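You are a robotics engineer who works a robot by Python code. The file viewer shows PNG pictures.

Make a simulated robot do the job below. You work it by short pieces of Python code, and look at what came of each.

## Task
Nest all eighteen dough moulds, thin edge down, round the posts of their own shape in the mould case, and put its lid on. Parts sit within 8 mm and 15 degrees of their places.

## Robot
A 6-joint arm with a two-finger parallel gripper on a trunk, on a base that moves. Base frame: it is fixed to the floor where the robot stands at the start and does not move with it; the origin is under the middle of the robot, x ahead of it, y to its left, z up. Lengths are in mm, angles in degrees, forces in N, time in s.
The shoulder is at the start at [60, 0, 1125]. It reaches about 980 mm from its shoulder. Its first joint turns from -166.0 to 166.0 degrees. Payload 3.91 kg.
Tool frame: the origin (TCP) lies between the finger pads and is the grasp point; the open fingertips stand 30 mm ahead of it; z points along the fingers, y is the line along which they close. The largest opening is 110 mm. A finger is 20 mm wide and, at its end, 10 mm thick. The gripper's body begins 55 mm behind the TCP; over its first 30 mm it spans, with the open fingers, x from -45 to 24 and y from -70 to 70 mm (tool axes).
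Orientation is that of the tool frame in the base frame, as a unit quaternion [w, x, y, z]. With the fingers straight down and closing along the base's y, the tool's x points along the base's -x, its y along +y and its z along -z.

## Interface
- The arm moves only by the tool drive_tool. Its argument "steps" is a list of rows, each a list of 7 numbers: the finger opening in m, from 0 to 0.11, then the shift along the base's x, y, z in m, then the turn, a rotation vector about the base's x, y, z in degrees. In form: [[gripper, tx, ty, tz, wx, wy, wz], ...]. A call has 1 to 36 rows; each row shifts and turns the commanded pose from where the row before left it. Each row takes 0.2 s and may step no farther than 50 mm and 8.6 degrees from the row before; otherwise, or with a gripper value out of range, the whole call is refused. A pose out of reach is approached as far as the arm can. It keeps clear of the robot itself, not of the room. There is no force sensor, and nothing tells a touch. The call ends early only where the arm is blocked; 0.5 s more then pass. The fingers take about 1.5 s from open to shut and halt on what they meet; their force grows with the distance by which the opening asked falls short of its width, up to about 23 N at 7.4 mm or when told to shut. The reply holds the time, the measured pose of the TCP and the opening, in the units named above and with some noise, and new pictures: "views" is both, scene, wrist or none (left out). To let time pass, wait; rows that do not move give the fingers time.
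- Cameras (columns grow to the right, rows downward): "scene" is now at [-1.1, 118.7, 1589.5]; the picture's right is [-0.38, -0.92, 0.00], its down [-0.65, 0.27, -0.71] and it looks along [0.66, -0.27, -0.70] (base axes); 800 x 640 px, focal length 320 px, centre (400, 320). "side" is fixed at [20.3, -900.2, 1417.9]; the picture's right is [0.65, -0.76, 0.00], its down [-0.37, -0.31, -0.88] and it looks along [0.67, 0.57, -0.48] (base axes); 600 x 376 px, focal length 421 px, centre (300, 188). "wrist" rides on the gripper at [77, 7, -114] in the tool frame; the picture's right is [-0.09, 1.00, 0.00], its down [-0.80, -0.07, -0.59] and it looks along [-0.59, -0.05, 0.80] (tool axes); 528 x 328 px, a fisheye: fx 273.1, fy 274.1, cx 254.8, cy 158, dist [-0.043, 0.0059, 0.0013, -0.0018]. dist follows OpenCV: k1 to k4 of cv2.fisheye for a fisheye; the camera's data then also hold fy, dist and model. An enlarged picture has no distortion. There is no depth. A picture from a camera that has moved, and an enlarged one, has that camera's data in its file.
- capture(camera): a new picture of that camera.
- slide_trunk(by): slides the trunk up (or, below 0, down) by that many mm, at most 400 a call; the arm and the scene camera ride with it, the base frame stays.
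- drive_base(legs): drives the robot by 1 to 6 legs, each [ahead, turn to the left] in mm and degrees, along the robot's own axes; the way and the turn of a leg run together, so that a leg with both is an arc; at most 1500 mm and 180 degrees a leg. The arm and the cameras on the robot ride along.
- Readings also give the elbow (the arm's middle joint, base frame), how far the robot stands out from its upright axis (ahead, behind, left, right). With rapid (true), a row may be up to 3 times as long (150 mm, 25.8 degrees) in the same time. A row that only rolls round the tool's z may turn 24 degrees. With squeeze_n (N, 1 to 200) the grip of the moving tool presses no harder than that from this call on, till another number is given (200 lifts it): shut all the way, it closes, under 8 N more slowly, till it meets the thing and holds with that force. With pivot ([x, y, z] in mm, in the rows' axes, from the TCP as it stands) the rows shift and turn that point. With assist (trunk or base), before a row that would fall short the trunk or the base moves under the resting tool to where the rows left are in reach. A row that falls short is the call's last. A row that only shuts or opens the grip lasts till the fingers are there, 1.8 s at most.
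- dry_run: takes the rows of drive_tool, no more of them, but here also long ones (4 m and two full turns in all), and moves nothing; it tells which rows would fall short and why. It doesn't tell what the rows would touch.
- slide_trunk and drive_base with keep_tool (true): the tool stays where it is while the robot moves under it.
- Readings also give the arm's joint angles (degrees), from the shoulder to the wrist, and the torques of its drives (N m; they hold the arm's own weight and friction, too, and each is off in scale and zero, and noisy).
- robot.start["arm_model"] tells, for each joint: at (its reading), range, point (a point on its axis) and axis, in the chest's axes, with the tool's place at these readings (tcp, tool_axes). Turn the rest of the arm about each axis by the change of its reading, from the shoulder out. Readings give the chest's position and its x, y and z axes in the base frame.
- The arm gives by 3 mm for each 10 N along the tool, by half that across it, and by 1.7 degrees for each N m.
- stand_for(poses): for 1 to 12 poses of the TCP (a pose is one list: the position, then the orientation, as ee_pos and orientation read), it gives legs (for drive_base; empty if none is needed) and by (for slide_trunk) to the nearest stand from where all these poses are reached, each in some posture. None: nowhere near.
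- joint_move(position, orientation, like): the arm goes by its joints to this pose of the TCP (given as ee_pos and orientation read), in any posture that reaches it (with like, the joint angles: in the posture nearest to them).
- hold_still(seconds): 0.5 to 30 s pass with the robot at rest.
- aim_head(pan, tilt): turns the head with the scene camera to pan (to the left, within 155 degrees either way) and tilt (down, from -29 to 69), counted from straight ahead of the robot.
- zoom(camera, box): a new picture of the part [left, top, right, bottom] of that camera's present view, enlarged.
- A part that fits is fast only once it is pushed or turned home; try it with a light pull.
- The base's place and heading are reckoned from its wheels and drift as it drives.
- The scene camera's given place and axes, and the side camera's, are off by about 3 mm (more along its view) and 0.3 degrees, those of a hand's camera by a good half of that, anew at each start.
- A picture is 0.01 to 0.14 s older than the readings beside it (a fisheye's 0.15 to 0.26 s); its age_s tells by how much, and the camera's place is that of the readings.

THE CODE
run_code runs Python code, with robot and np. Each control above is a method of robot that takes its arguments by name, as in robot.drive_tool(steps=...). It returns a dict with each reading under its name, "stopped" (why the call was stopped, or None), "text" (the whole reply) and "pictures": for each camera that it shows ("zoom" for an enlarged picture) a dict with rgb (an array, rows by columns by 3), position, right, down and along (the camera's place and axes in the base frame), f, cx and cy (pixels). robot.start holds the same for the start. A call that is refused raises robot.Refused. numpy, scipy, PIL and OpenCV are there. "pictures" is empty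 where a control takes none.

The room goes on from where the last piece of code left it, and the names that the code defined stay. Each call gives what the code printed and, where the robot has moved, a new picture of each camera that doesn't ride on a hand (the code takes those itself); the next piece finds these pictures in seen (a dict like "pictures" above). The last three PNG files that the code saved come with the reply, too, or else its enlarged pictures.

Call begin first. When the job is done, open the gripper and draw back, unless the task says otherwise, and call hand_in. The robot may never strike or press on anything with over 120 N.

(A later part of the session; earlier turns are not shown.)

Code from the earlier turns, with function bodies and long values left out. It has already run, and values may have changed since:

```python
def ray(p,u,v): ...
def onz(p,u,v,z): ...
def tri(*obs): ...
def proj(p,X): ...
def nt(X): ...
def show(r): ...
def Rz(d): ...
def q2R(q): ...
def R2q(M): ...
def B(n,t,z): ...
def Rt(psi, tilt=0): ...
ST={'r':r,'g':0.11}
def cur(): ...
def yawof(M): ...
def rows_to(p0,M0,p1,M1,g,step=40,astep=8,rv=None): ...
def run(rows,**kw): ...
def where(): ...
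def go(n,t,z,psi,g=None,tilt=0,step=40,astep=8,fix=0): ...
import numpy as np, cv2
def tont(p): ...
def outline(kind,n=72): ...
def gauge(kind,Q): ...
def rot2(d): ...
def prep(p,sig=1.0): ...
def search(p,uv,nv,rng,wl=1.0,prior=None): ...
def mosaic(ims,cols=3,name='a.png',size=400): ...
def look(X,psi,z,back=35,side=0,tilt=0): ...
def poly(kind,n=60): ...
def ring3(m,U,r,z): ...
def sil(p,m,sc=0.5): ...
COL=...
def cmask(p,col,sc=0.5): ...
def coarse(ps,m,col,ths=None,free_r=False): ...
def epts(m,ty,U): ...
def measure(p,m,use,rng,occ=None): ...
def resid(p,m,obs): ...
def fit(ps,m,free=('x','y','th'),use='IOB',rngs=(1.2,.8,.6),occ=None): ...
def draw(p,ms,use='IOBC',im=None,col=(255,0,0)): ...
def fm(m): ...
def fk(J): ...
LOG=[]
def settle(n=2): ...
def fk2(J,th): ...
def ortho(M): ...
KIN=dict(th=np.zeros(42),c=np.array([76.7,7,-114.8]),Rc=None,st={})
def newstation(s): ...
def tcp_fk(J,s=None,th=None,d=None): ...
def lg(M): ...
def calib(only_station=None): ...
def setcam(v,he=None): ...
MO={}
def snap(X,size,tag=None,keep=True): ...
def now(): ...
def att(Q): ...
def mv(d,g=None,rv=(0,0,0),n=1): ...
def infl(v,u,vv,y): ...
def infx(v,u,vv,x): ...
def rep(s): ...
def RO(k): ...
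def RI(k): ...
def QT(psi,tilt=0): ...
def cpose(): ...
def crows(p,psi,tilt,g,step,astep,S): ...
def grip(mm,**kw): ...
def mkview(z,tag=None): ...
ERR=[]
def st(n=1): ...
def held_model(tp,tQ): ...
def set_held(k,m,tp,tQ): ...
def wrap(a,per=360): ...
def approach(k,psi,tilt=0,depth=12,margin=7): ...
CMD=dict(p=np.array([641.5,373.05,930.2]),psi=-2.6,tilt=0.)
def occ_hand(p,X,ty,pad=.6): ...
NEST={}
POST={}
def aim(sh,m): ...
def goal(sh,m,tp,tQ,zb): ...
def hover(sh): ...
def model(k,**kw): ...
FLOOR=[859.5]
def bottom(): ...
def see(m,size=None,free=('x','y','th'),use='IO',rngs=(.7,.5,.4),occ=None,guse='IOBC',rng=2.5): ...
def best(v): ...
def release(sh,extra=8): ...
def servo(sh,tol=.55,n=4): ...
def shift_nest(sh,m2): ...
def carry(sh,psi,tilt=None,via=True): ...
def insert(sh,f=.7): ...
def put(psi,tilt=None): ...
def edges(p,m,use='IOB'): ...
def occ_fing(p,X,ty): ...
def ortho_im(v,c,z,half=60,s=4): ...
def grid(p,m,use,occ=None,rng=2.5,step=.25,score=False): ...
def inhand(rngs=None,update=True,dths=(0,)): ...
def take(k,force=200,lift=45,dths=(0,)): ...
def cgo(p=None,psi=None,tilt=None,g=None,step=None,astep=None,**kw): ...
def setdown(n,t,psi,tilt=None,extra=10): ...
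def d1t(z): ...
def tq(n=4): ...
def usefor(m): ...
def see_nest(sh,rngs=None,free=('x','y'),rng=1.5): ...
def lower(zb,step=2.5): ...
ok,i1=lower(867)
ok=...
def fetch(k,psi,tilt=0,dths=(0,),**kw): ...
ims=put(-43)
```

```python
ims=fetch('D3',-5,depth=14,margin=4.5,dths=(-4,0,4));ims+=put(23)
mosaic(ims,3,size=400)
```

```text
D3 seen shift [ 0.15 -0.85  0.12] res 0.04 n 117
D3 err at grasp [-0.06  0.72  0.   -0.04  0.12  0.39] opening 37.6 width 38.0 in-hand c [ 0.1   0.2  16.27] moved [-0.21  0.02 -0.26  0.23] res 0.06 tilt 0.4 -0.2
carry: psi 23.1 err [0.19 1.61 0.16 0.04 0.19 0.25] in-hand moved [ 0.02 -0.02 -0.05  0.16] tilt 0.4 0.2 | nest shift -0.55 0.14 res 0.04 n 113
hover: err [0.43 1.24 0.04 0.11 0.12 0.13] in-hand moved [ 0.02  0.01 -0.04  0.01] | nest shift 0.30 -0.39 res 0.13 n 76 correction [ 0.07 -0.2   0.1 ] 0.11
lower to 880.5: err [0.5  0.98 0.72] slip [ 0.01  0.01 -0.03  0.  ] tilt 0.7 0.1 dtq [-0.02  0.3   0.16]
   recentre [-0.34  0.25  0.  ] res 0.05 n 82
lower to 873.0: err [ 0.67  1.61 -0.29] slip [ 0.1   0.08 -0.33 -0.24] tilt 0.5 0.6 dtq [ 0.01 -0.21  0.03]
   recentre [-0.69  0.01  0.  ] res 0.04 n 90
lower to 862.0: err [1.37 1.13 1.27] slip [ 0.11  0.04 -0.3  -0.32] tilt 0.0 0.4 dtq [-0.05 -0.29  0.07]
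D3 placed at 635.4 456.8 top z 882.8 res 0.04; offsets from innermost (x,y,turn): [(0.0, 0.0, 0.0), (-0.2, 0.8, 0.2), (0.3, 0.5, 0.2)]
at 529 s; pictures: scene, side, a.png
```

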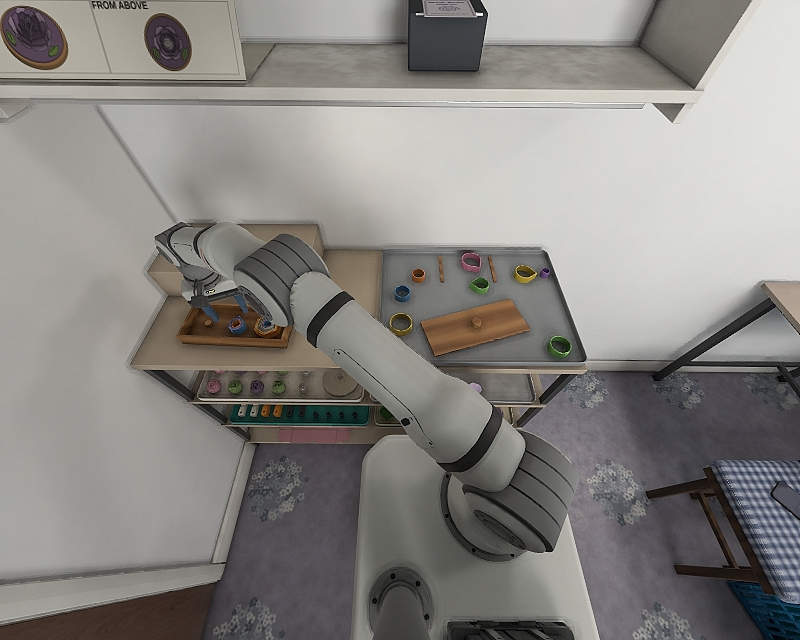

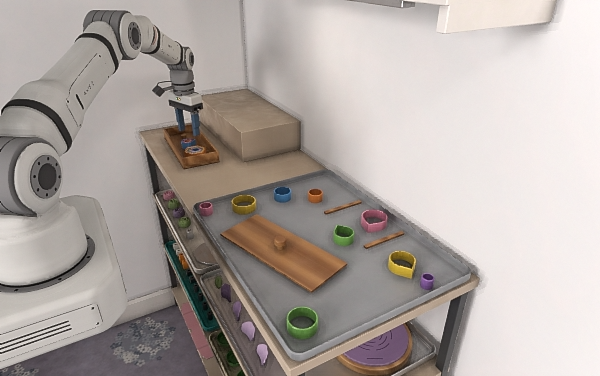

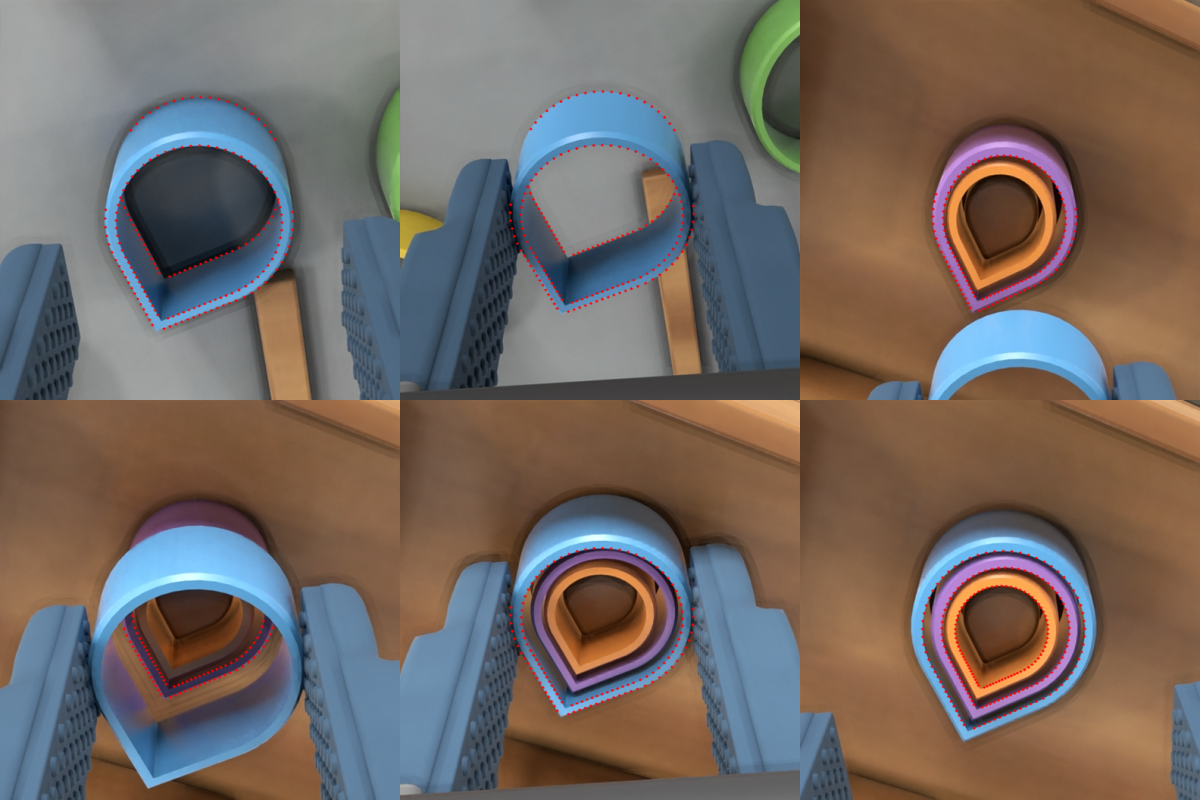

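```python
ims=fetch('D4',86,depth=15,margin=5,dths=(-4,0,4));ims+=put(-2.5)
mosaic(ims,3,size=400)
```

```text
D4 seen shift [-0.01 -0.79 -0.04] res 0.07 n 119
D4 err at grasp [ 1.71  0.74  1.02 -0.03  0.16  0.29] opening 44.9 width 45.2 in-hand c [ 0.24  0.2  16.16] moved [ 0.02  0.35 -0.65  0.34] res 0.06 tilt 0.2 0.1
carry: psi -2.3 err [ 0.95  2.65  0.36  0.13 -0.02  0.3 ] in-hand moved [ 0.04 -0.04  0.08 -0.07] tilt -0.0 -0.2 | nest shift 0.42 0.41 res 0.02 n 110
hover: err [ 0.8   2.05  0.64  0.08 -0.09  0.07] in-hand moved [ 0.03  0.   -0.05 -0.02] | nest shift -0.42 -0.49 res 0.12 n 81 correction [-0.4  -0.04 -0.09] 0.25
lower to 880.5: err [ 1.13  1.82 -0.05] slip [ 0.04 -0.   -0.08  0.01] tilt -0.0 -0.2 dtq [-0.03  0.05  0.04]
   recentre [-0.36  0.6   0.  ] res 0.04 n 86
lower to 873.0: err [ 1.32  1.93 -0.15] slip [ 0.05 -0.02 -0.13 -0.24] tilt -0.4 -0.1 dtq [-0.07 -0.29 -0.04]
   recentre [-0.18 -0.17  0.  ] res 0.08 n 94
lower to 862.0: err [ 1.68  2.28 -0.14] slip [ 0.22 -0.01 -0.53  0.11] tilt 0.3 0.1 dtq [0.1  0.03 0.2 ]
D4 placed at 635.5 456.9 top z 883.1 res 0.04; offsets from innermost (x,y,turn): [(0.0, 0.0, -0.0), (-0.2, 0.8, 0.2), (0.3, 0.6, 0.3), (-0.5, 0.7, -0.4)]
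at 562 s; pictures: scene, side, a.png
```

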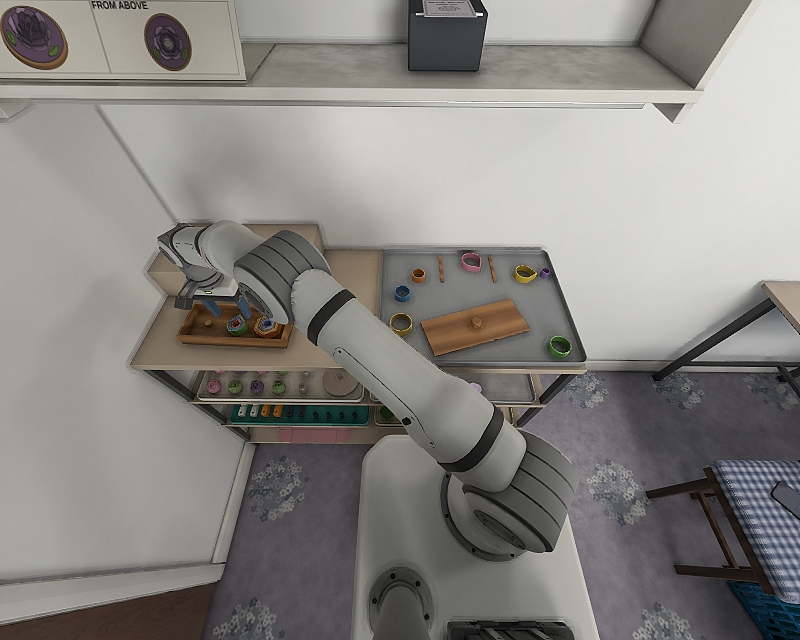

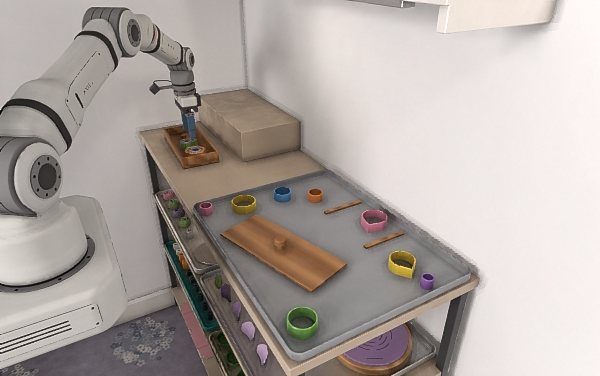

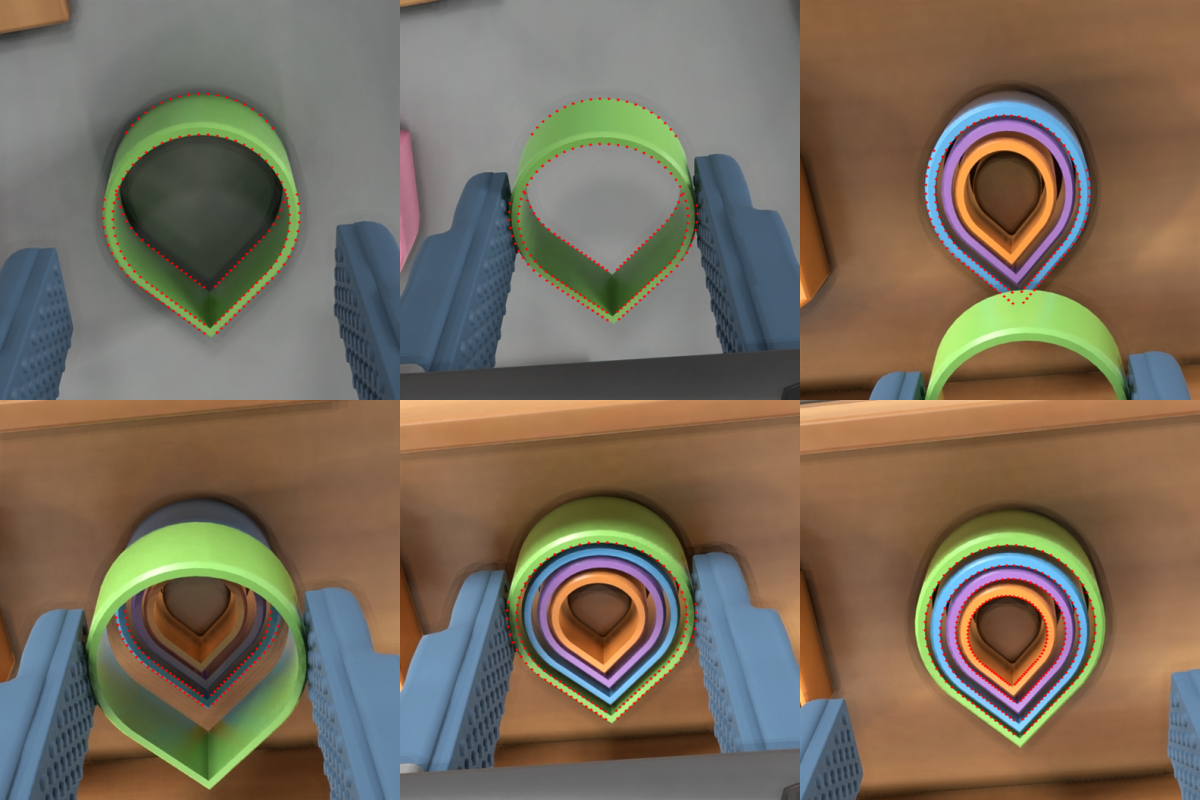

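```python
def resync(n=9):
    e=np.mean(ERR[-n:],0);CMD['p']+=e[:3]*.8;print('resync',e)
    for i in range(1,min(n,len(ERR))+1): ERR[-i]=ERR[-i]-np.r_[e[:3]*.8,0,0,0]
resync()
ims=fetch('D5',-99.6,depth=15,margin=5,dths=(-4,0,4));ims+=put(-2.5)
mosaic(ims,3,size=400)
```

```text
resync [1.13 1.67 0.19 0.04 0.02 0.2 ]
D5 seen shift [-0.04  0.21  0.06] res 0.08 n 120
D5 err at grasp [-0.67 -0.8  -0.76  0.06 -0.11  0.08] opening 52.1 width 52.4 in-hand c [ 0.51  0.2  15.15] moved [-0.01 -0.1  -0.53 -0.08] res 0.05 tilt -0.2 0.1
carry: psi -2.4 err [ 0.14  0.82 -0.05  0.19  0.05  0.2 ] in-hand moved [ 0.01 -0.02 -0.08 -0.14] tilt -0.1 -0.1 | nest shift -0.07 0.64 res 0.06 n 112
hover: err [-0.4   1.04 -0.34  0.18  0.05  0.22] in-hand moved [ 0.08  0.01 -0.18  0.14] | nest shift 0.17 -0.29 res 0.03 n 87 correction [ 0.45 -0.44  0.32] -0.17
hover: err [-0.97  0.72 -0.15  0.1   0.11  0.32] in-hand moved [-0.02 -0.    0.06 -0.05] | nest shift -0.55 -0.11 res 0.02 n 86 correction [-0.16  0.37  0.17] -0.22
lower to 880.5: err [-0.79  0.37 -0.18] slip [ 0.01 -0.    0.05  0.11] tilt -0.2 -0.0 dtq [-0.02 -0.11 -0.01]
   recentre [-0.6   0.04  0.  ] res 0.08 n 86
lower to 873.0: err [-0.81  0.72 -0.39] slip [ 0.04  0.01 -0.17  0.54] tilt 0.5 0.3 dtq [-0.02 -0.45  0.  ]
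   recentre [ 0.31 -0.15  0.  ] res 0.05 n 99
lower to 862.0: err [-0.44  1.01  0.56] slip [ 0.12  0.01 -0.31  0.08] tilt 0.5 0.4 dtq [ 0.01 -0.21  0.02]
D5 placed at 635.4 457.7 top z 882.4 res 0.07; offsets from innermost (x,y,turn): [(0.0, 0.0, -0.0), (-0.2, 0.8, 0.2), (0.3, 0.6, 0.3), (-0.5, 0.7, -0.2), (-0.5, 0.7, 0.1)]
at 599 s; pictures: scene, side, a.png
```

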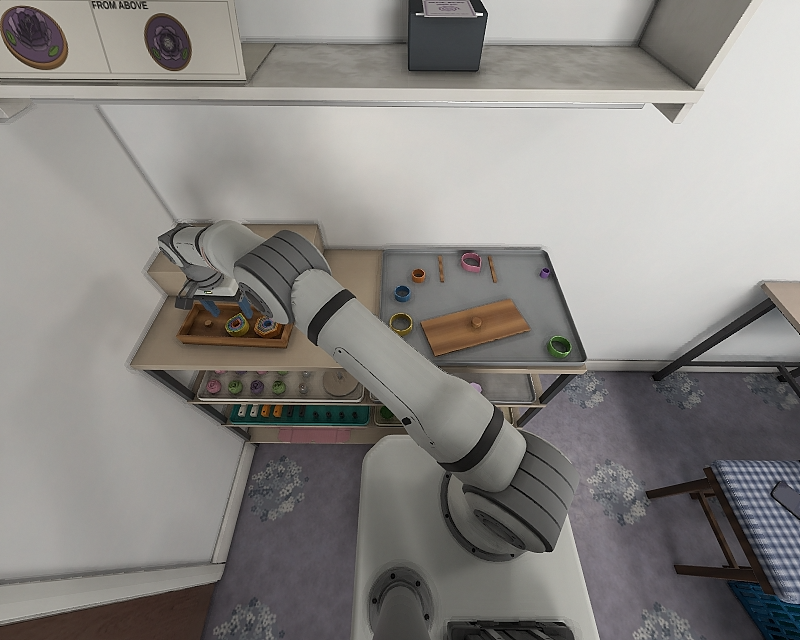

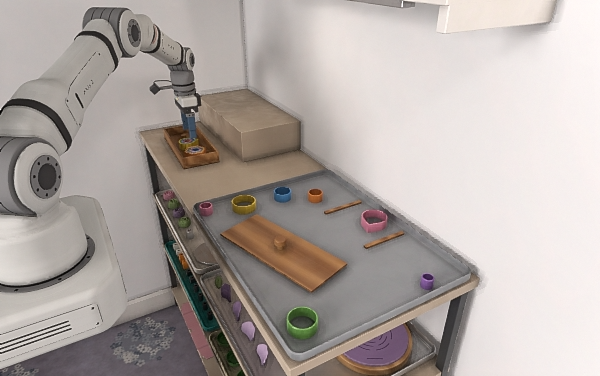

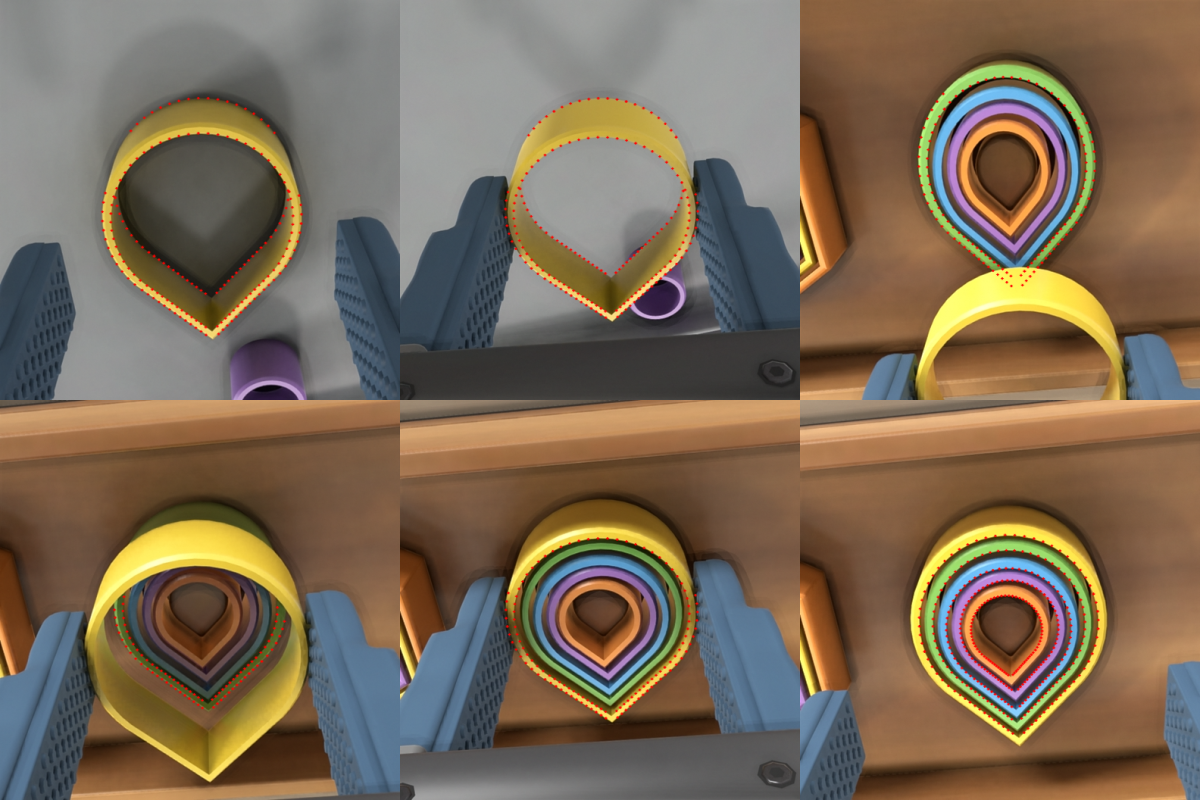

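```python
ims=fetch('D6',0,tilt=-6,depth=15,margin=5,dths=(-4,0,4))
cgo(CMD['p']+[-110,0,22])
ims.append(carry('D',145));ok,i=servo('D');ims.append(i);print(ok);where()
mosaic(ims,2,size=500)
```

```text
D6 seen shift [-0.65 -0.19  0.05] res 0.15 n 120
D6 err at grasp [-1.04  1.61 -0.66  0.   -0.03  0.39] opening 60.2 width 59.6 in-hand c [-1.2   0.18 15.97] moved [ 0.6  -0.01 -1.17  0.  ] res 0.04 tilt 0.1 -0.1
carry: psi 145.6 err [-1.72  1.8   0.47 -0.14 -0.13  0.21] in-hand moved [ 0.05 -0.05  0.05  0.03] tilt -0.2 0.1 | nest shift 0.01 -0.32 res 0.09 n 124
hover: err [-2.05  2.89  0.57 -0.09 -0.11  0.49] in-hand moved [-0.03  0.01 -0.01  0.01] | nest shift 0.31 0.05 res 0.03 n 79 correction [ 0.58 -0.75 -0.04] -0.29
hover: err [-2.66  3.29 -0.31 -0.17 -0.05  0.49] in-hand moved [-0.01  0.02 -0.06  0.  ] | nest shift 0.42 -0.50 res 0.03 n 79 correction [ 0.71 -0.94  0.45] -0.29
hover: err [-1.7   2.28 -0.78 -0.25  0.01  0.39] in-hand moved [ 0.02 -0.03  0.09 -0.02] | nest shift 0.47 -1.03 res 0.04 n 84 correction [-0.47  0.07  0.6 ] -0.18
True
ntz [638.65 455.59 922.7 ] yaw 145.8 toolz [-0.09  0.05 -0.99] open 60.1 J [np.float64(-52.8), np.float64(63.5), np.float64(0.0), np.float64(54.9), np.float64(6.6), np.float64(62.2), np.float64(-95.7)] elbow [ 450.54  168.73 1269.  ]
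at 628 s; pictures: scene, side, a.png
```

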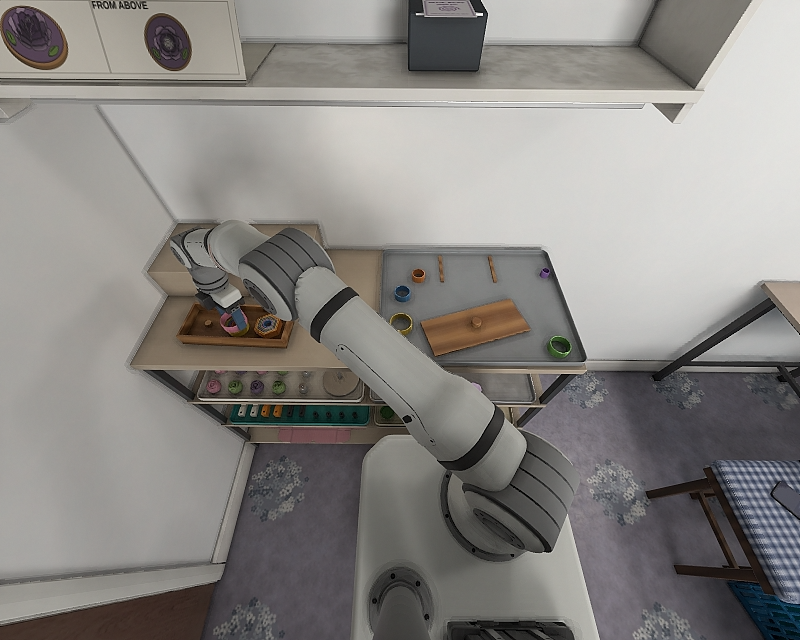

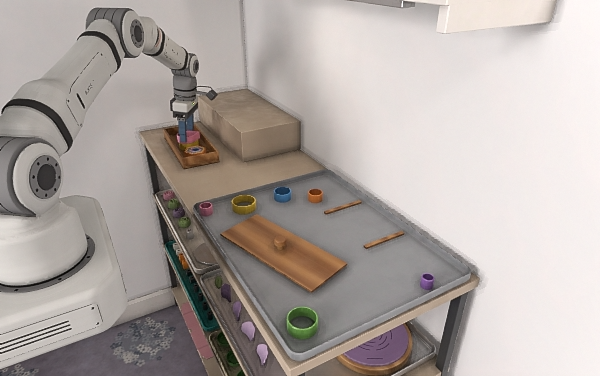

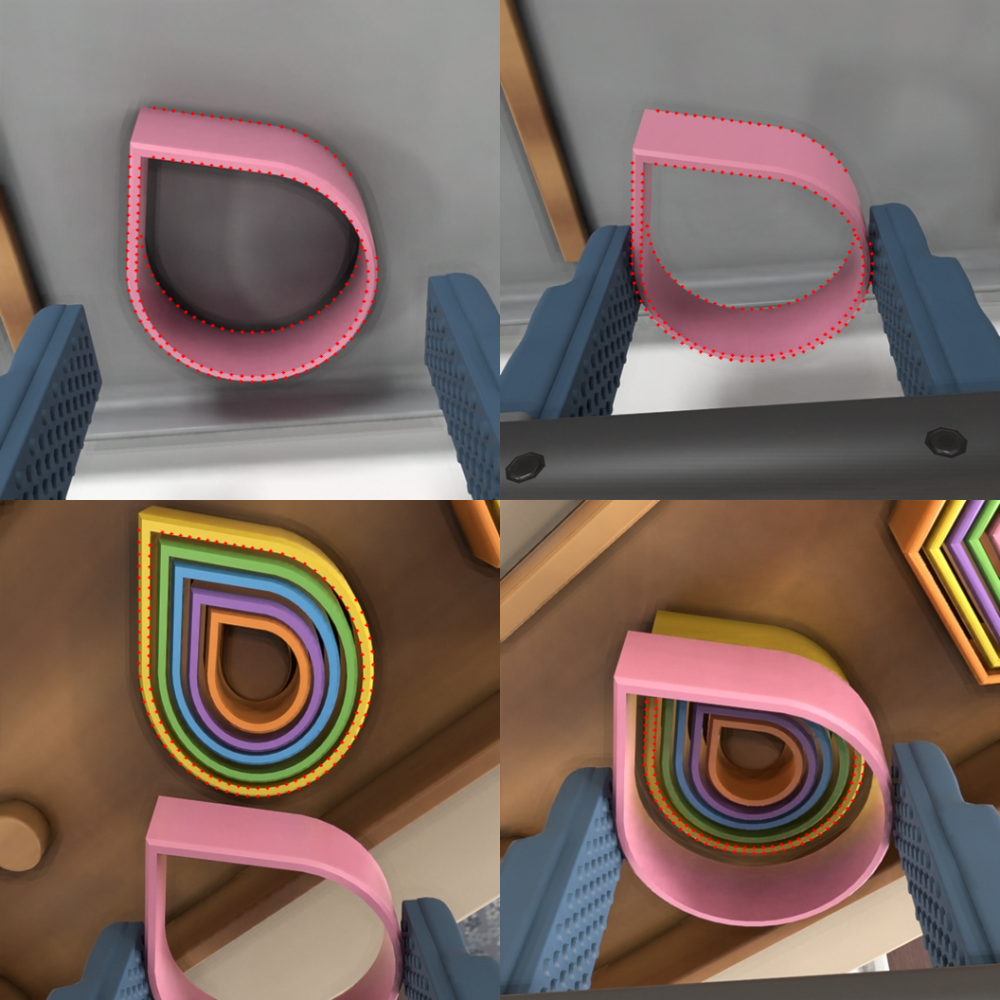

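```python
resync(3)
ok,i1=insert('D');ims=[i1]
if ok: ims.append(release('D'))
mosaic(ims,2,size=500)
```

```text
resync [-2.14  2.82 -0.17 -0.17 -0.05  0.46]
lower to 880.5: err [-0.7   0.58  0.77] slip [ 0.   -0.    0.02  0.  ] tilt -0.3 0.1 dtq [0.07 0.1  0.09]
   recentre [1.24 1.15 0.  ] res 0.21 n 60
lower to 873.0: err [-0.17  0.59  0.65] slip [ 0.    0.   -0.05  0.05] tilt -0.4 -0.1 dtq [-0.05 -0.31 -0.04]
   recentre [-0.14  0.01  0.  ] res 0.05 n 93
lower to 862.0: err [-1.09 -0.58  1.26] slip [-0.01  0.08 -0.16  0.03] tilt -0.3 -0.2 dtq [0.07 0.32 0.12]
D6 placed at 634.8 456.9 top z 882.6 res 0.07; offsets from innermost (x,y,turn): [(0.0, 0.0, 0.1), (-0.2, 0.8, -0.2), (0.4, 0.5, 0.6), (-0.4, 0.7, -0.1), (-0.1, 0.5, 0.2), (-0.4, -0.4, 0.3)]
at 637 s; pictures: scene, side, a.png
```

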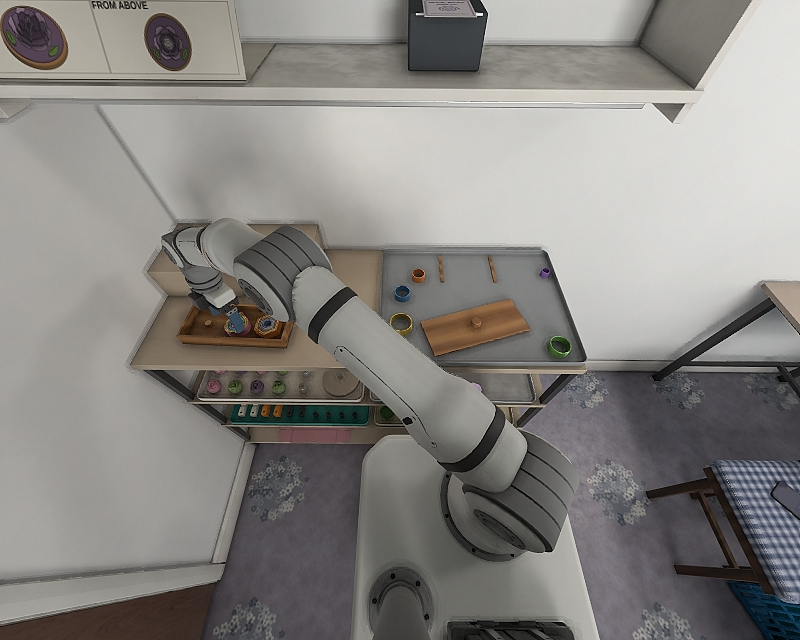

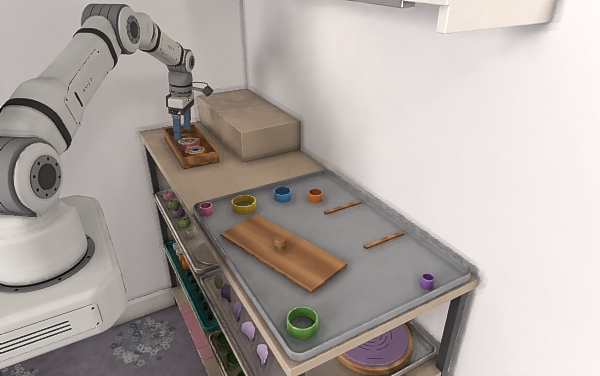

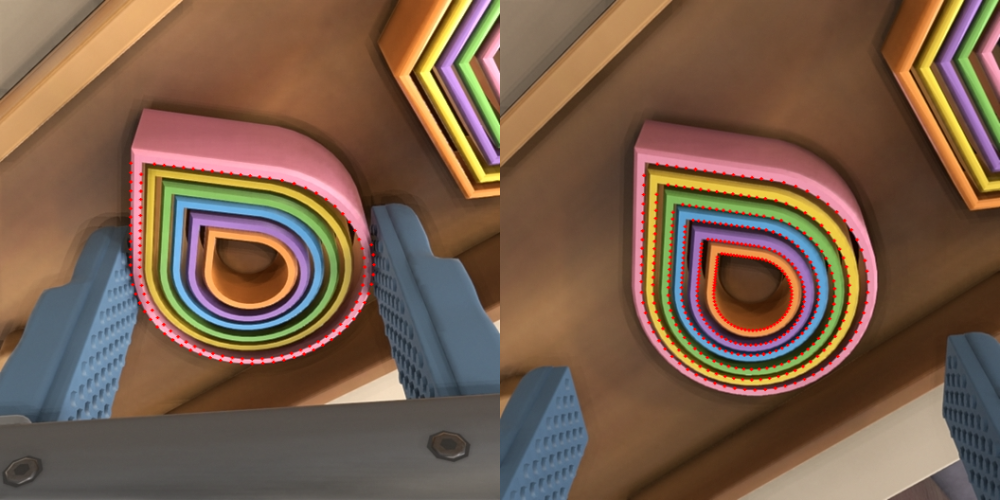

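```python
cgo(z=962);cgo([650,150,962],60,0)
ims=fetch('R1',-70,depth=15,margin=4.5)
ims.append(setdown(770,-160,-20))
cgo(z=1000);cgo([600,-140,1020],0,g=.11)
mosaic(ims,3,size=400);where()
```

```text
R1 seen shift [0.06 0.32 0.  ] res 0.02 n 112
R1 err at grasp [-0.24 -1.21  0.07  0.07  0.08  0.25] opening 23.5 width 23.6 in-hand c [ 0.31  0.09 15.91] moved [ 0.04 -0.42 -0.88  0.  ] res 0.05 tilt -0.5 -0.1
before setdown moved [ 0.01  0.02 -0.04  0.  ] tilt -0.2 -0.3
R1 set down k=R x=769.51 y=-160.30 z=877.40 th=55.12 ro=11.80 ri=9.53 h=22.20 dib=1.30 res=0.03 n=112
ntz [ 600.09 -141.29 1020.4 ] yaw 0.1 toolz [ 0. -0. -1.] open 109.6 J [1.8, 13.3, 0.0, 131.3, 0.0, 35.2, -1.6] elbow [ 352.   -135.18 1508.3 ]
at 664 s; pictures: scene, side, a.png
```

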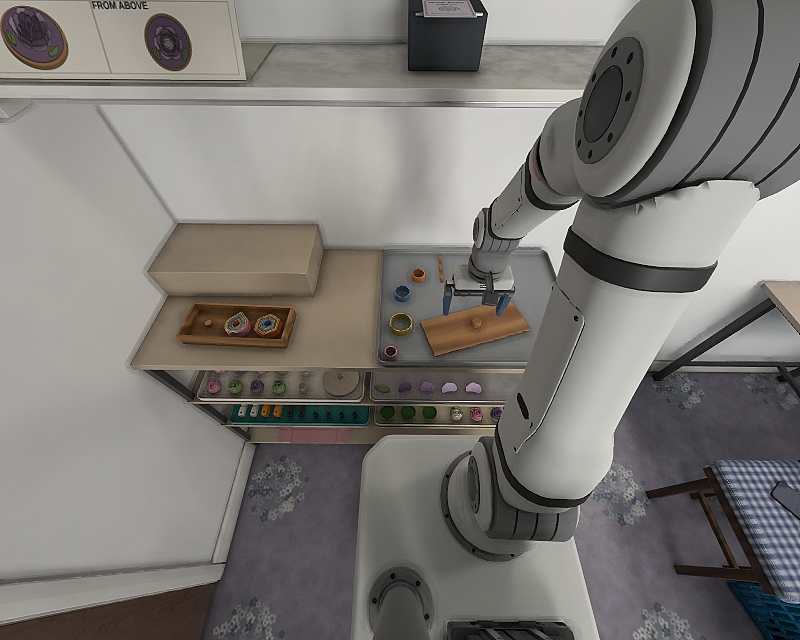

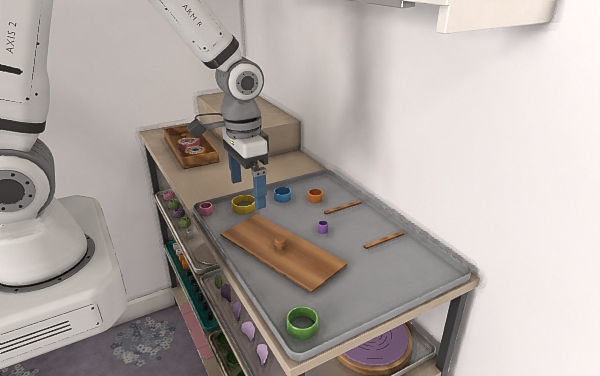

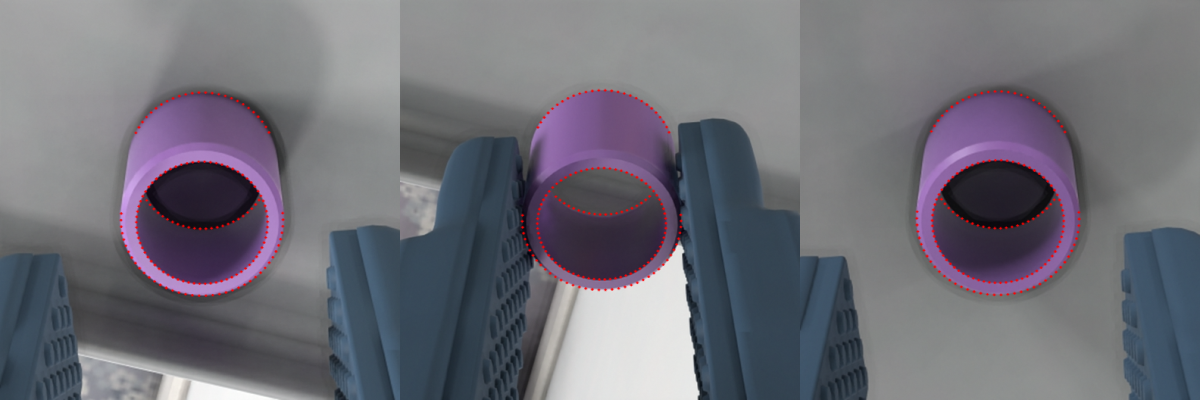

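```python
r=robot.drive_base(legs=[[-140,0],[0,90],[160,0],[0,-90],[115,0]]);ST['r']=r;show(r)
print(nt(np.array(r['chest position'])));where()
```

```text
stopped None | time_s 675.7 | ee_pos [542.9, -172.6, 1019.9] | orientation [-0.003, 0.176, 0.984, 0.001] | opening 109.6 | joint angles [1.9, 13.7, 0.0, 130.9, 0.2, 35.7, -1.7] | robot x, y, heading [138.1, -10.8, -20.2] | chest position [139.2, -10.6, 1125.9] | elbow [317.5, -83.6, 1505.2] | stands out [484.0, 260.0, 263.0, 263.0] | 
[ 134.16   38.59 1125.9 ]
ntz [ 569.01   27.46 1019.9 ] yaw 0.1 toolz [-0.01  0.   -1.  ] open 109.6 J [1.9, 13.7, 0.0, 130.9, 0.2, 35.7, -1.7] elbow [ 326.73   32.31 1505.2 ]
at 676 s; pictures: scene, side
```

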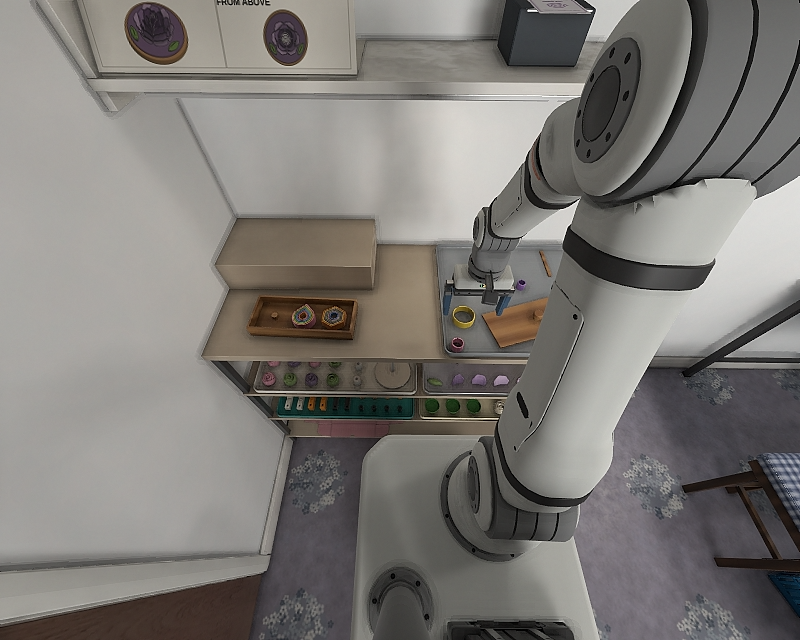

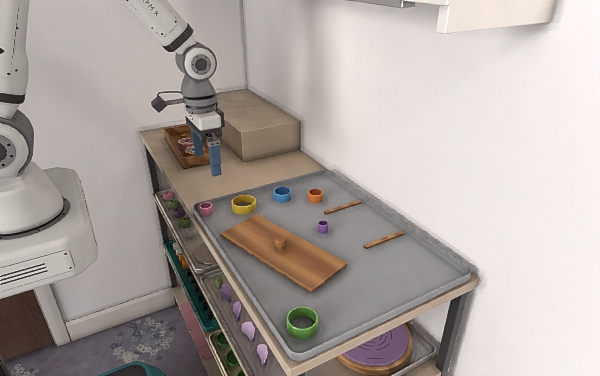

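```python
calib()   # use all readings of the first stand for the arm model
settle(1);LOG.pop();newstation(1)
CMD.update(p=nt(cur()[0]),psi=0.,tilt=0.)
n0=len(ERR);NV={}
for k in ('R6','R2','R4','R3','R1','R5'):
    m=MO[k];cgo([m['x']+15,m['y'],965],0);st();NV[k]=snap([m['x'],m['y'],872],2*m['ro']+60,keep=False)
cgo([620,150,965]);st();cgo([650,375,965]);st();NV['H6']=snap([637,375,880],120,keep=False)
cgo([655,457,965]);st();NV['D6']=snap([637,457,880],120,keep=False)
print(calib(1),KIN['st'][1]['d']);print(np.array(ERR[n0:]))
NEW={}
for k,v in NV.items():
    setcam(v)
    if k[0]=='R': q,iou=coarse([v],MO[k],COL[k])
    else: q=dict(MO[k],x=MO[k]['x']+dd[0],y=MO[k]['y']+dd[1])
    q=fit([v],grid(v,q,'IOBC' if k[0]=='R' else 'IOB',None,2.5 if k[0]=='R' else 7),use='IO',rngs=(.8,.6,.4));NEW[k]=q
    d=np.array([q['x']-MO[k]['x'],q['y']-MO[k]['y']]);print(k,d,'res %.2f'%q['res'],q['th']-MO[k]['th'] if k[0]!='R' else '')
    if k=='R6': dd=d
mosaic([draw(v,[NEW[k]],'IO') for k,v in NV.items()],4,size=350)
```

```text
[0.68 0.62 0.62 0.55 0.47 0.67 1.28 0.72 1.14 1.23 1.22 1.44] [-0.2  -0.95 -1.08 -0.04 -0.32 -0.63]
[[ 0.27  1.59  1.87  0.1   0.31  0.13]
 [ 0.13  2.12  1.32  0.1   0.21  0.03]
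 [ 0.44  2.09  0.81  0.07  0.31  0.22]
 [ 1.57  1.5   0.89  0.11  0.3   0.14]
 [ 0.97  1.74  1.28  0.06  0.21  0.19]
 [ 0.93  2.53  1.4   0.18  0.28  0.16]
 [-1.62  0.46  1.3   0.07  0.23  0.14]
 [-0.    0.22  1.01  0.08  0.2   0.18]
 [-0.36  0.13  1.58  0.08  0.22  0.1 ]]
R6 [-4.19 -2.47] res 0.11 
R2 [-3.07 -2.51] res 0.05 
R4 [-4.47 -3.06] res 0.08 
R3 [-3.78 -2.72] res 0.05 
R1 [-3.16 -3.73] res 0.02 
R5 [-3.58 -2.07] res 0.10 
H6 [-2.78 -1.9 ] res 0.06 -0.0992974896699188
D6 [-2.52 -2.44] res 0.09 -0.3624690174837659
at 694 s; pictures: scene, side, a.png
```

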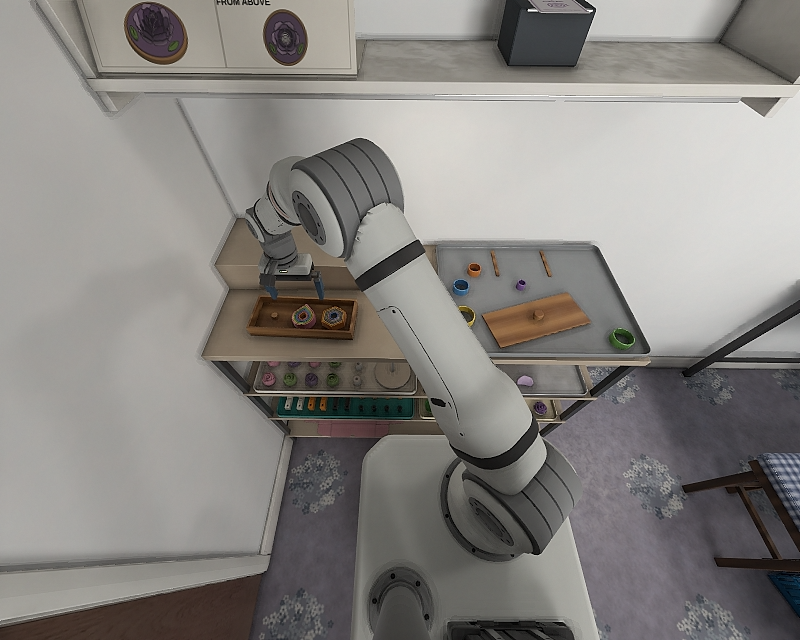

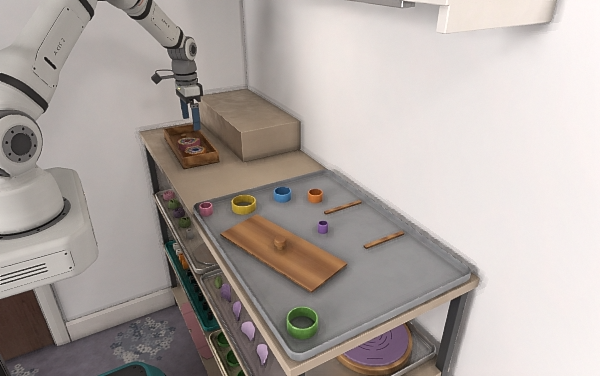

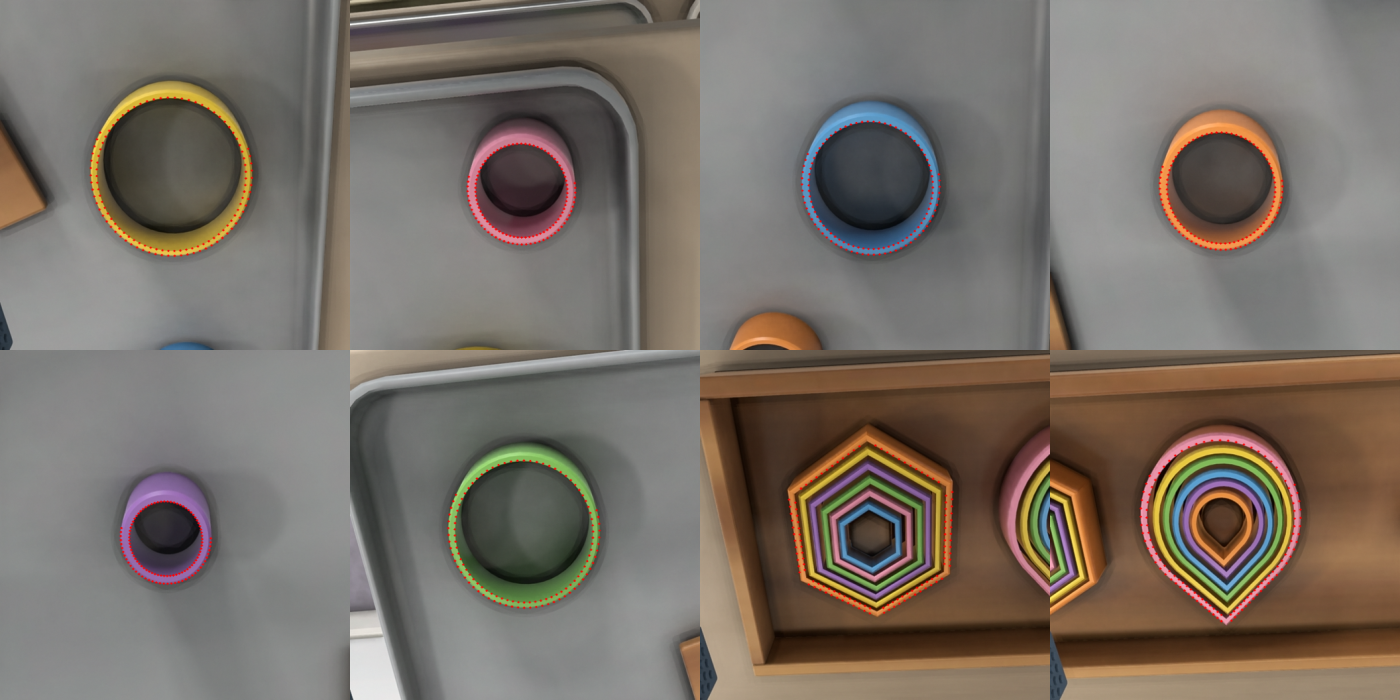

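```python
for k,q in NEW.items(): MO[k]=q
PV=[];n0=len(ERR)
for dn,dt,z,psi in [(0,0,935,0),(30,0,935,0),(0,-5,935,50),(0,0,935,-50),(5,0,935,0)]:
    if not PV: cgo([642+dn,537+dt,962],psi,g=.06)
    cgo([642+dn,537+dt,z],psi);st();PV.append(snap([642,537,870],42))
print(calib(1))
m=dict(k='R',x=642.,y=537.,z=873.5,th=0,ro=8.2,ri=5.,h=12.5,ch=.5)
out=[]
for v in PV:
    setcam(v);q=fit([v],grid(v,m,'ON',None,3.5),free=('x','y'),use='O',rngs=(.6,.5,.4));out.append(q);print(fm(q))
print(np.array(ERR[n0:]))
mosaic([draw(v,[q],'ON') for v,q in zip(PV,out)]+[ST['w']['rgb']],3,size=450)
```

```text
[0.62 0.56 0.68 0.74 0.44 0.7  1.42 0.96 1.02 1.14 1.18 1.22]
k=R x=642.24 y=537.63 z=873.50 th=0 ro=8.20 ri=5.00 h=12.50 ch=0.50 res=0.03 n=38
k=R x=643.23 y=537.65 z=873.50 th=0 ro=8.20 ri=5.00 h=12.50 ch=0.50 res=0.04 n=40
k=R x=642.26 y=537.43 z=873.50 th=0 ro=8.20 ri=5.00 h=12.50 ch=0.50 res=0.03 n=39
k=R x=643.25 y=537.91 z=873.50 th=0 ro=8.20 ri=5.00 h=12.50 ch=0.50 res=0.04 n=38
k=R x=642.89 y=537.47 z=873.50 th=0 ro=8.20 ri=5.00 h=12.50 ch=0.50 res=0.04 n=39
[[-0.29 -0.18  0.09 -0.    0.29  0.18]
 [ 0.02 -0.5   0.32  0.01  0.3   0.09]
 [ 0.14 -0.79  0.13 -0.1   0.2   0.1 ]
 [-0.38 -0.2   0.54  0.06  0.09  0.34]
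 [-0.54  0.53  0.39 -0.04  0.1  -0.1 ]]
at 706 s; pictures: scene, side, a.png
```

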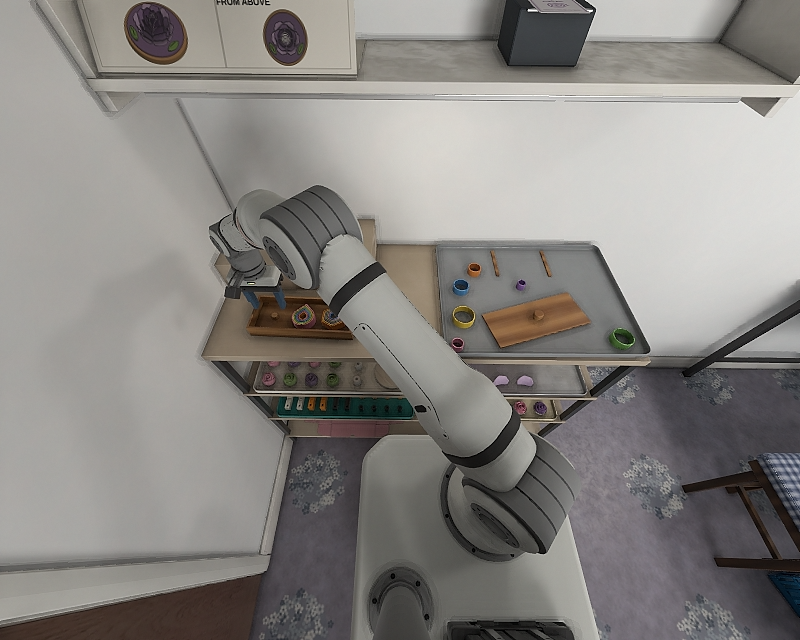

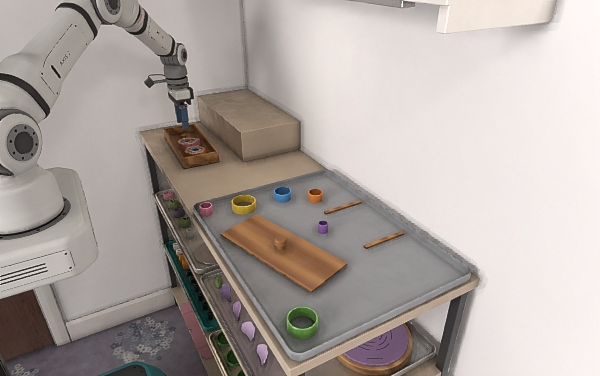

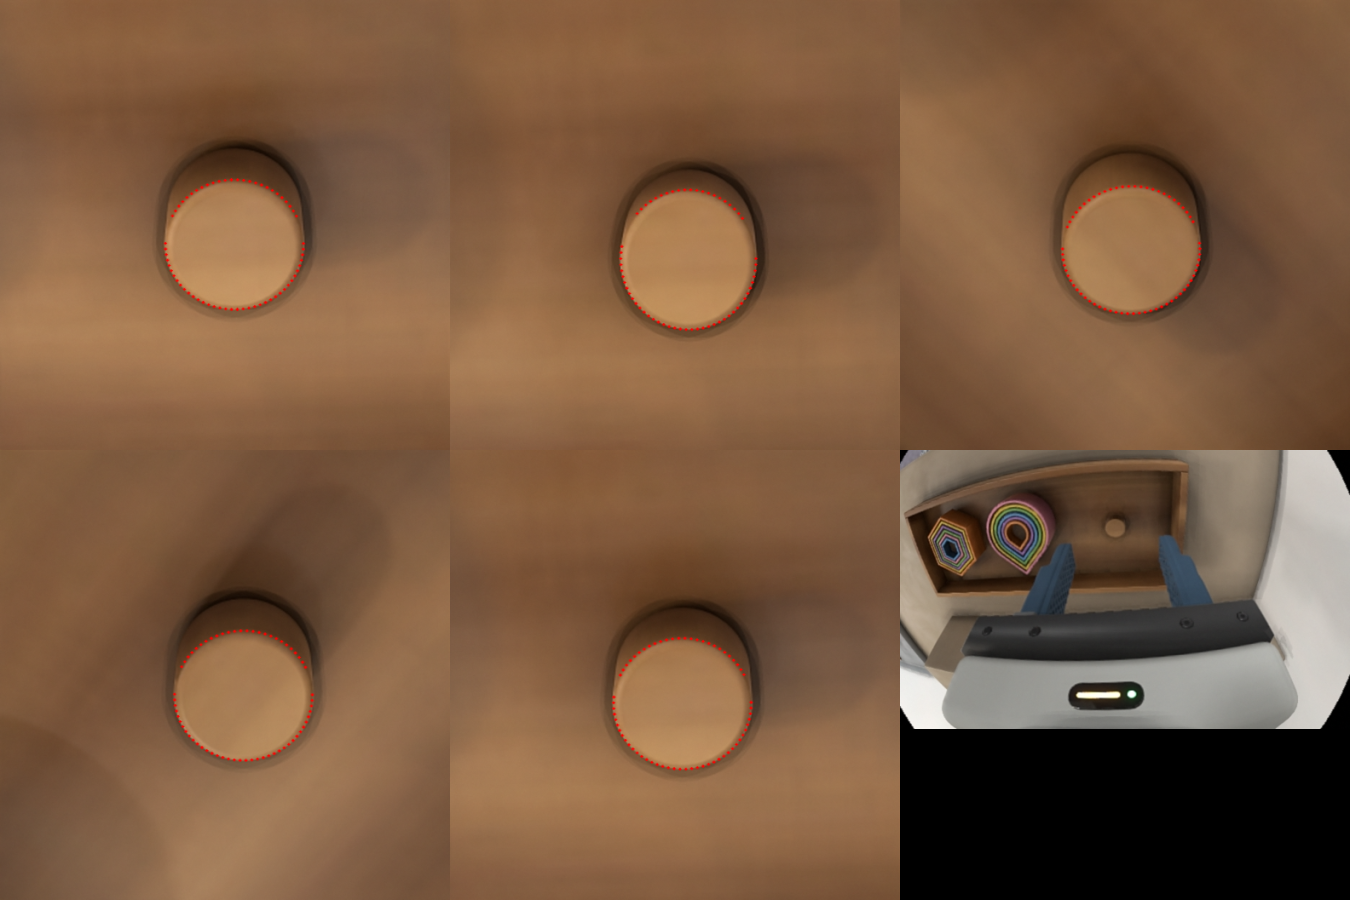

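```python
POST['R']=dict(m,x=float(np.mean([q['x'] for q in out])),y=float(np.mean([q['y'] for q in out])));NEST['R']=dict(POST['R'])
ims=fetch('R1',0,depth=15,margin=6);ims+=put(0)
mosaic(ims,3,size=400)
```

```text
R1 seen shift [-0.86 -0.02  0.  ] res 0.04 n 112
R1 err at grasp [ 0.96  0.43  0.55 -0.09  0.15 -0.11] opening 23.3 width 23.6 in-hand c [-1.27  0.21 16.72] moved [ 1.9  -0.   -1.46  0.  ] res 0.06 tilt -0.1 -0.2
carry: psi 0.0 err [-0.13  0.8   1.02  0.29  0.16 -0.08] in-hand moved [-0.2   0.01  0.48  0.  ] tilt 0.2 -0.2 | nest shift 0.01 -0.26 res 0.05 n 39
hover: err [ 0.04  1.23  0.82  0.2   0.22 -0.2 ] in-hand moved [-0.07  0.06  0.25  0.  ] | nest shift -0.80 0.05 res 0.09 n 14 correction [-0.8  -0.22 -0.15] 0.00
hover: err [-0.42  1.49  1.2   0.28  0.15 -0.1 ] in-hand moved [-0.   -0.   -0.01  0.  ] | nest shift -0.72 0.19 res 0.07 n 16 correction [ 0.18 -0.16 -0.33] 0.00
lower to 870.5: err [-0.86  1.    0.87] slip [ 0.06  0.02 -0.17  0.  ] tilt 1.2 0.5 dtq [-0.05 -0.23  0.05]
lower to 862.0: err [-0.47  1.42  0.75] slip [ 0.15 -0.01 -0.35  0.  ] tilt 0.2 0.2 dtq [-0.01 -0.15  0.12]
R1 placed at 641.7 537.6 top z 882.4 res 0.04; offsets from innermost (x,y,turn): [(0.0, 0.0, 0)]
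at 739 s; pictures: scene, side, a.png
```

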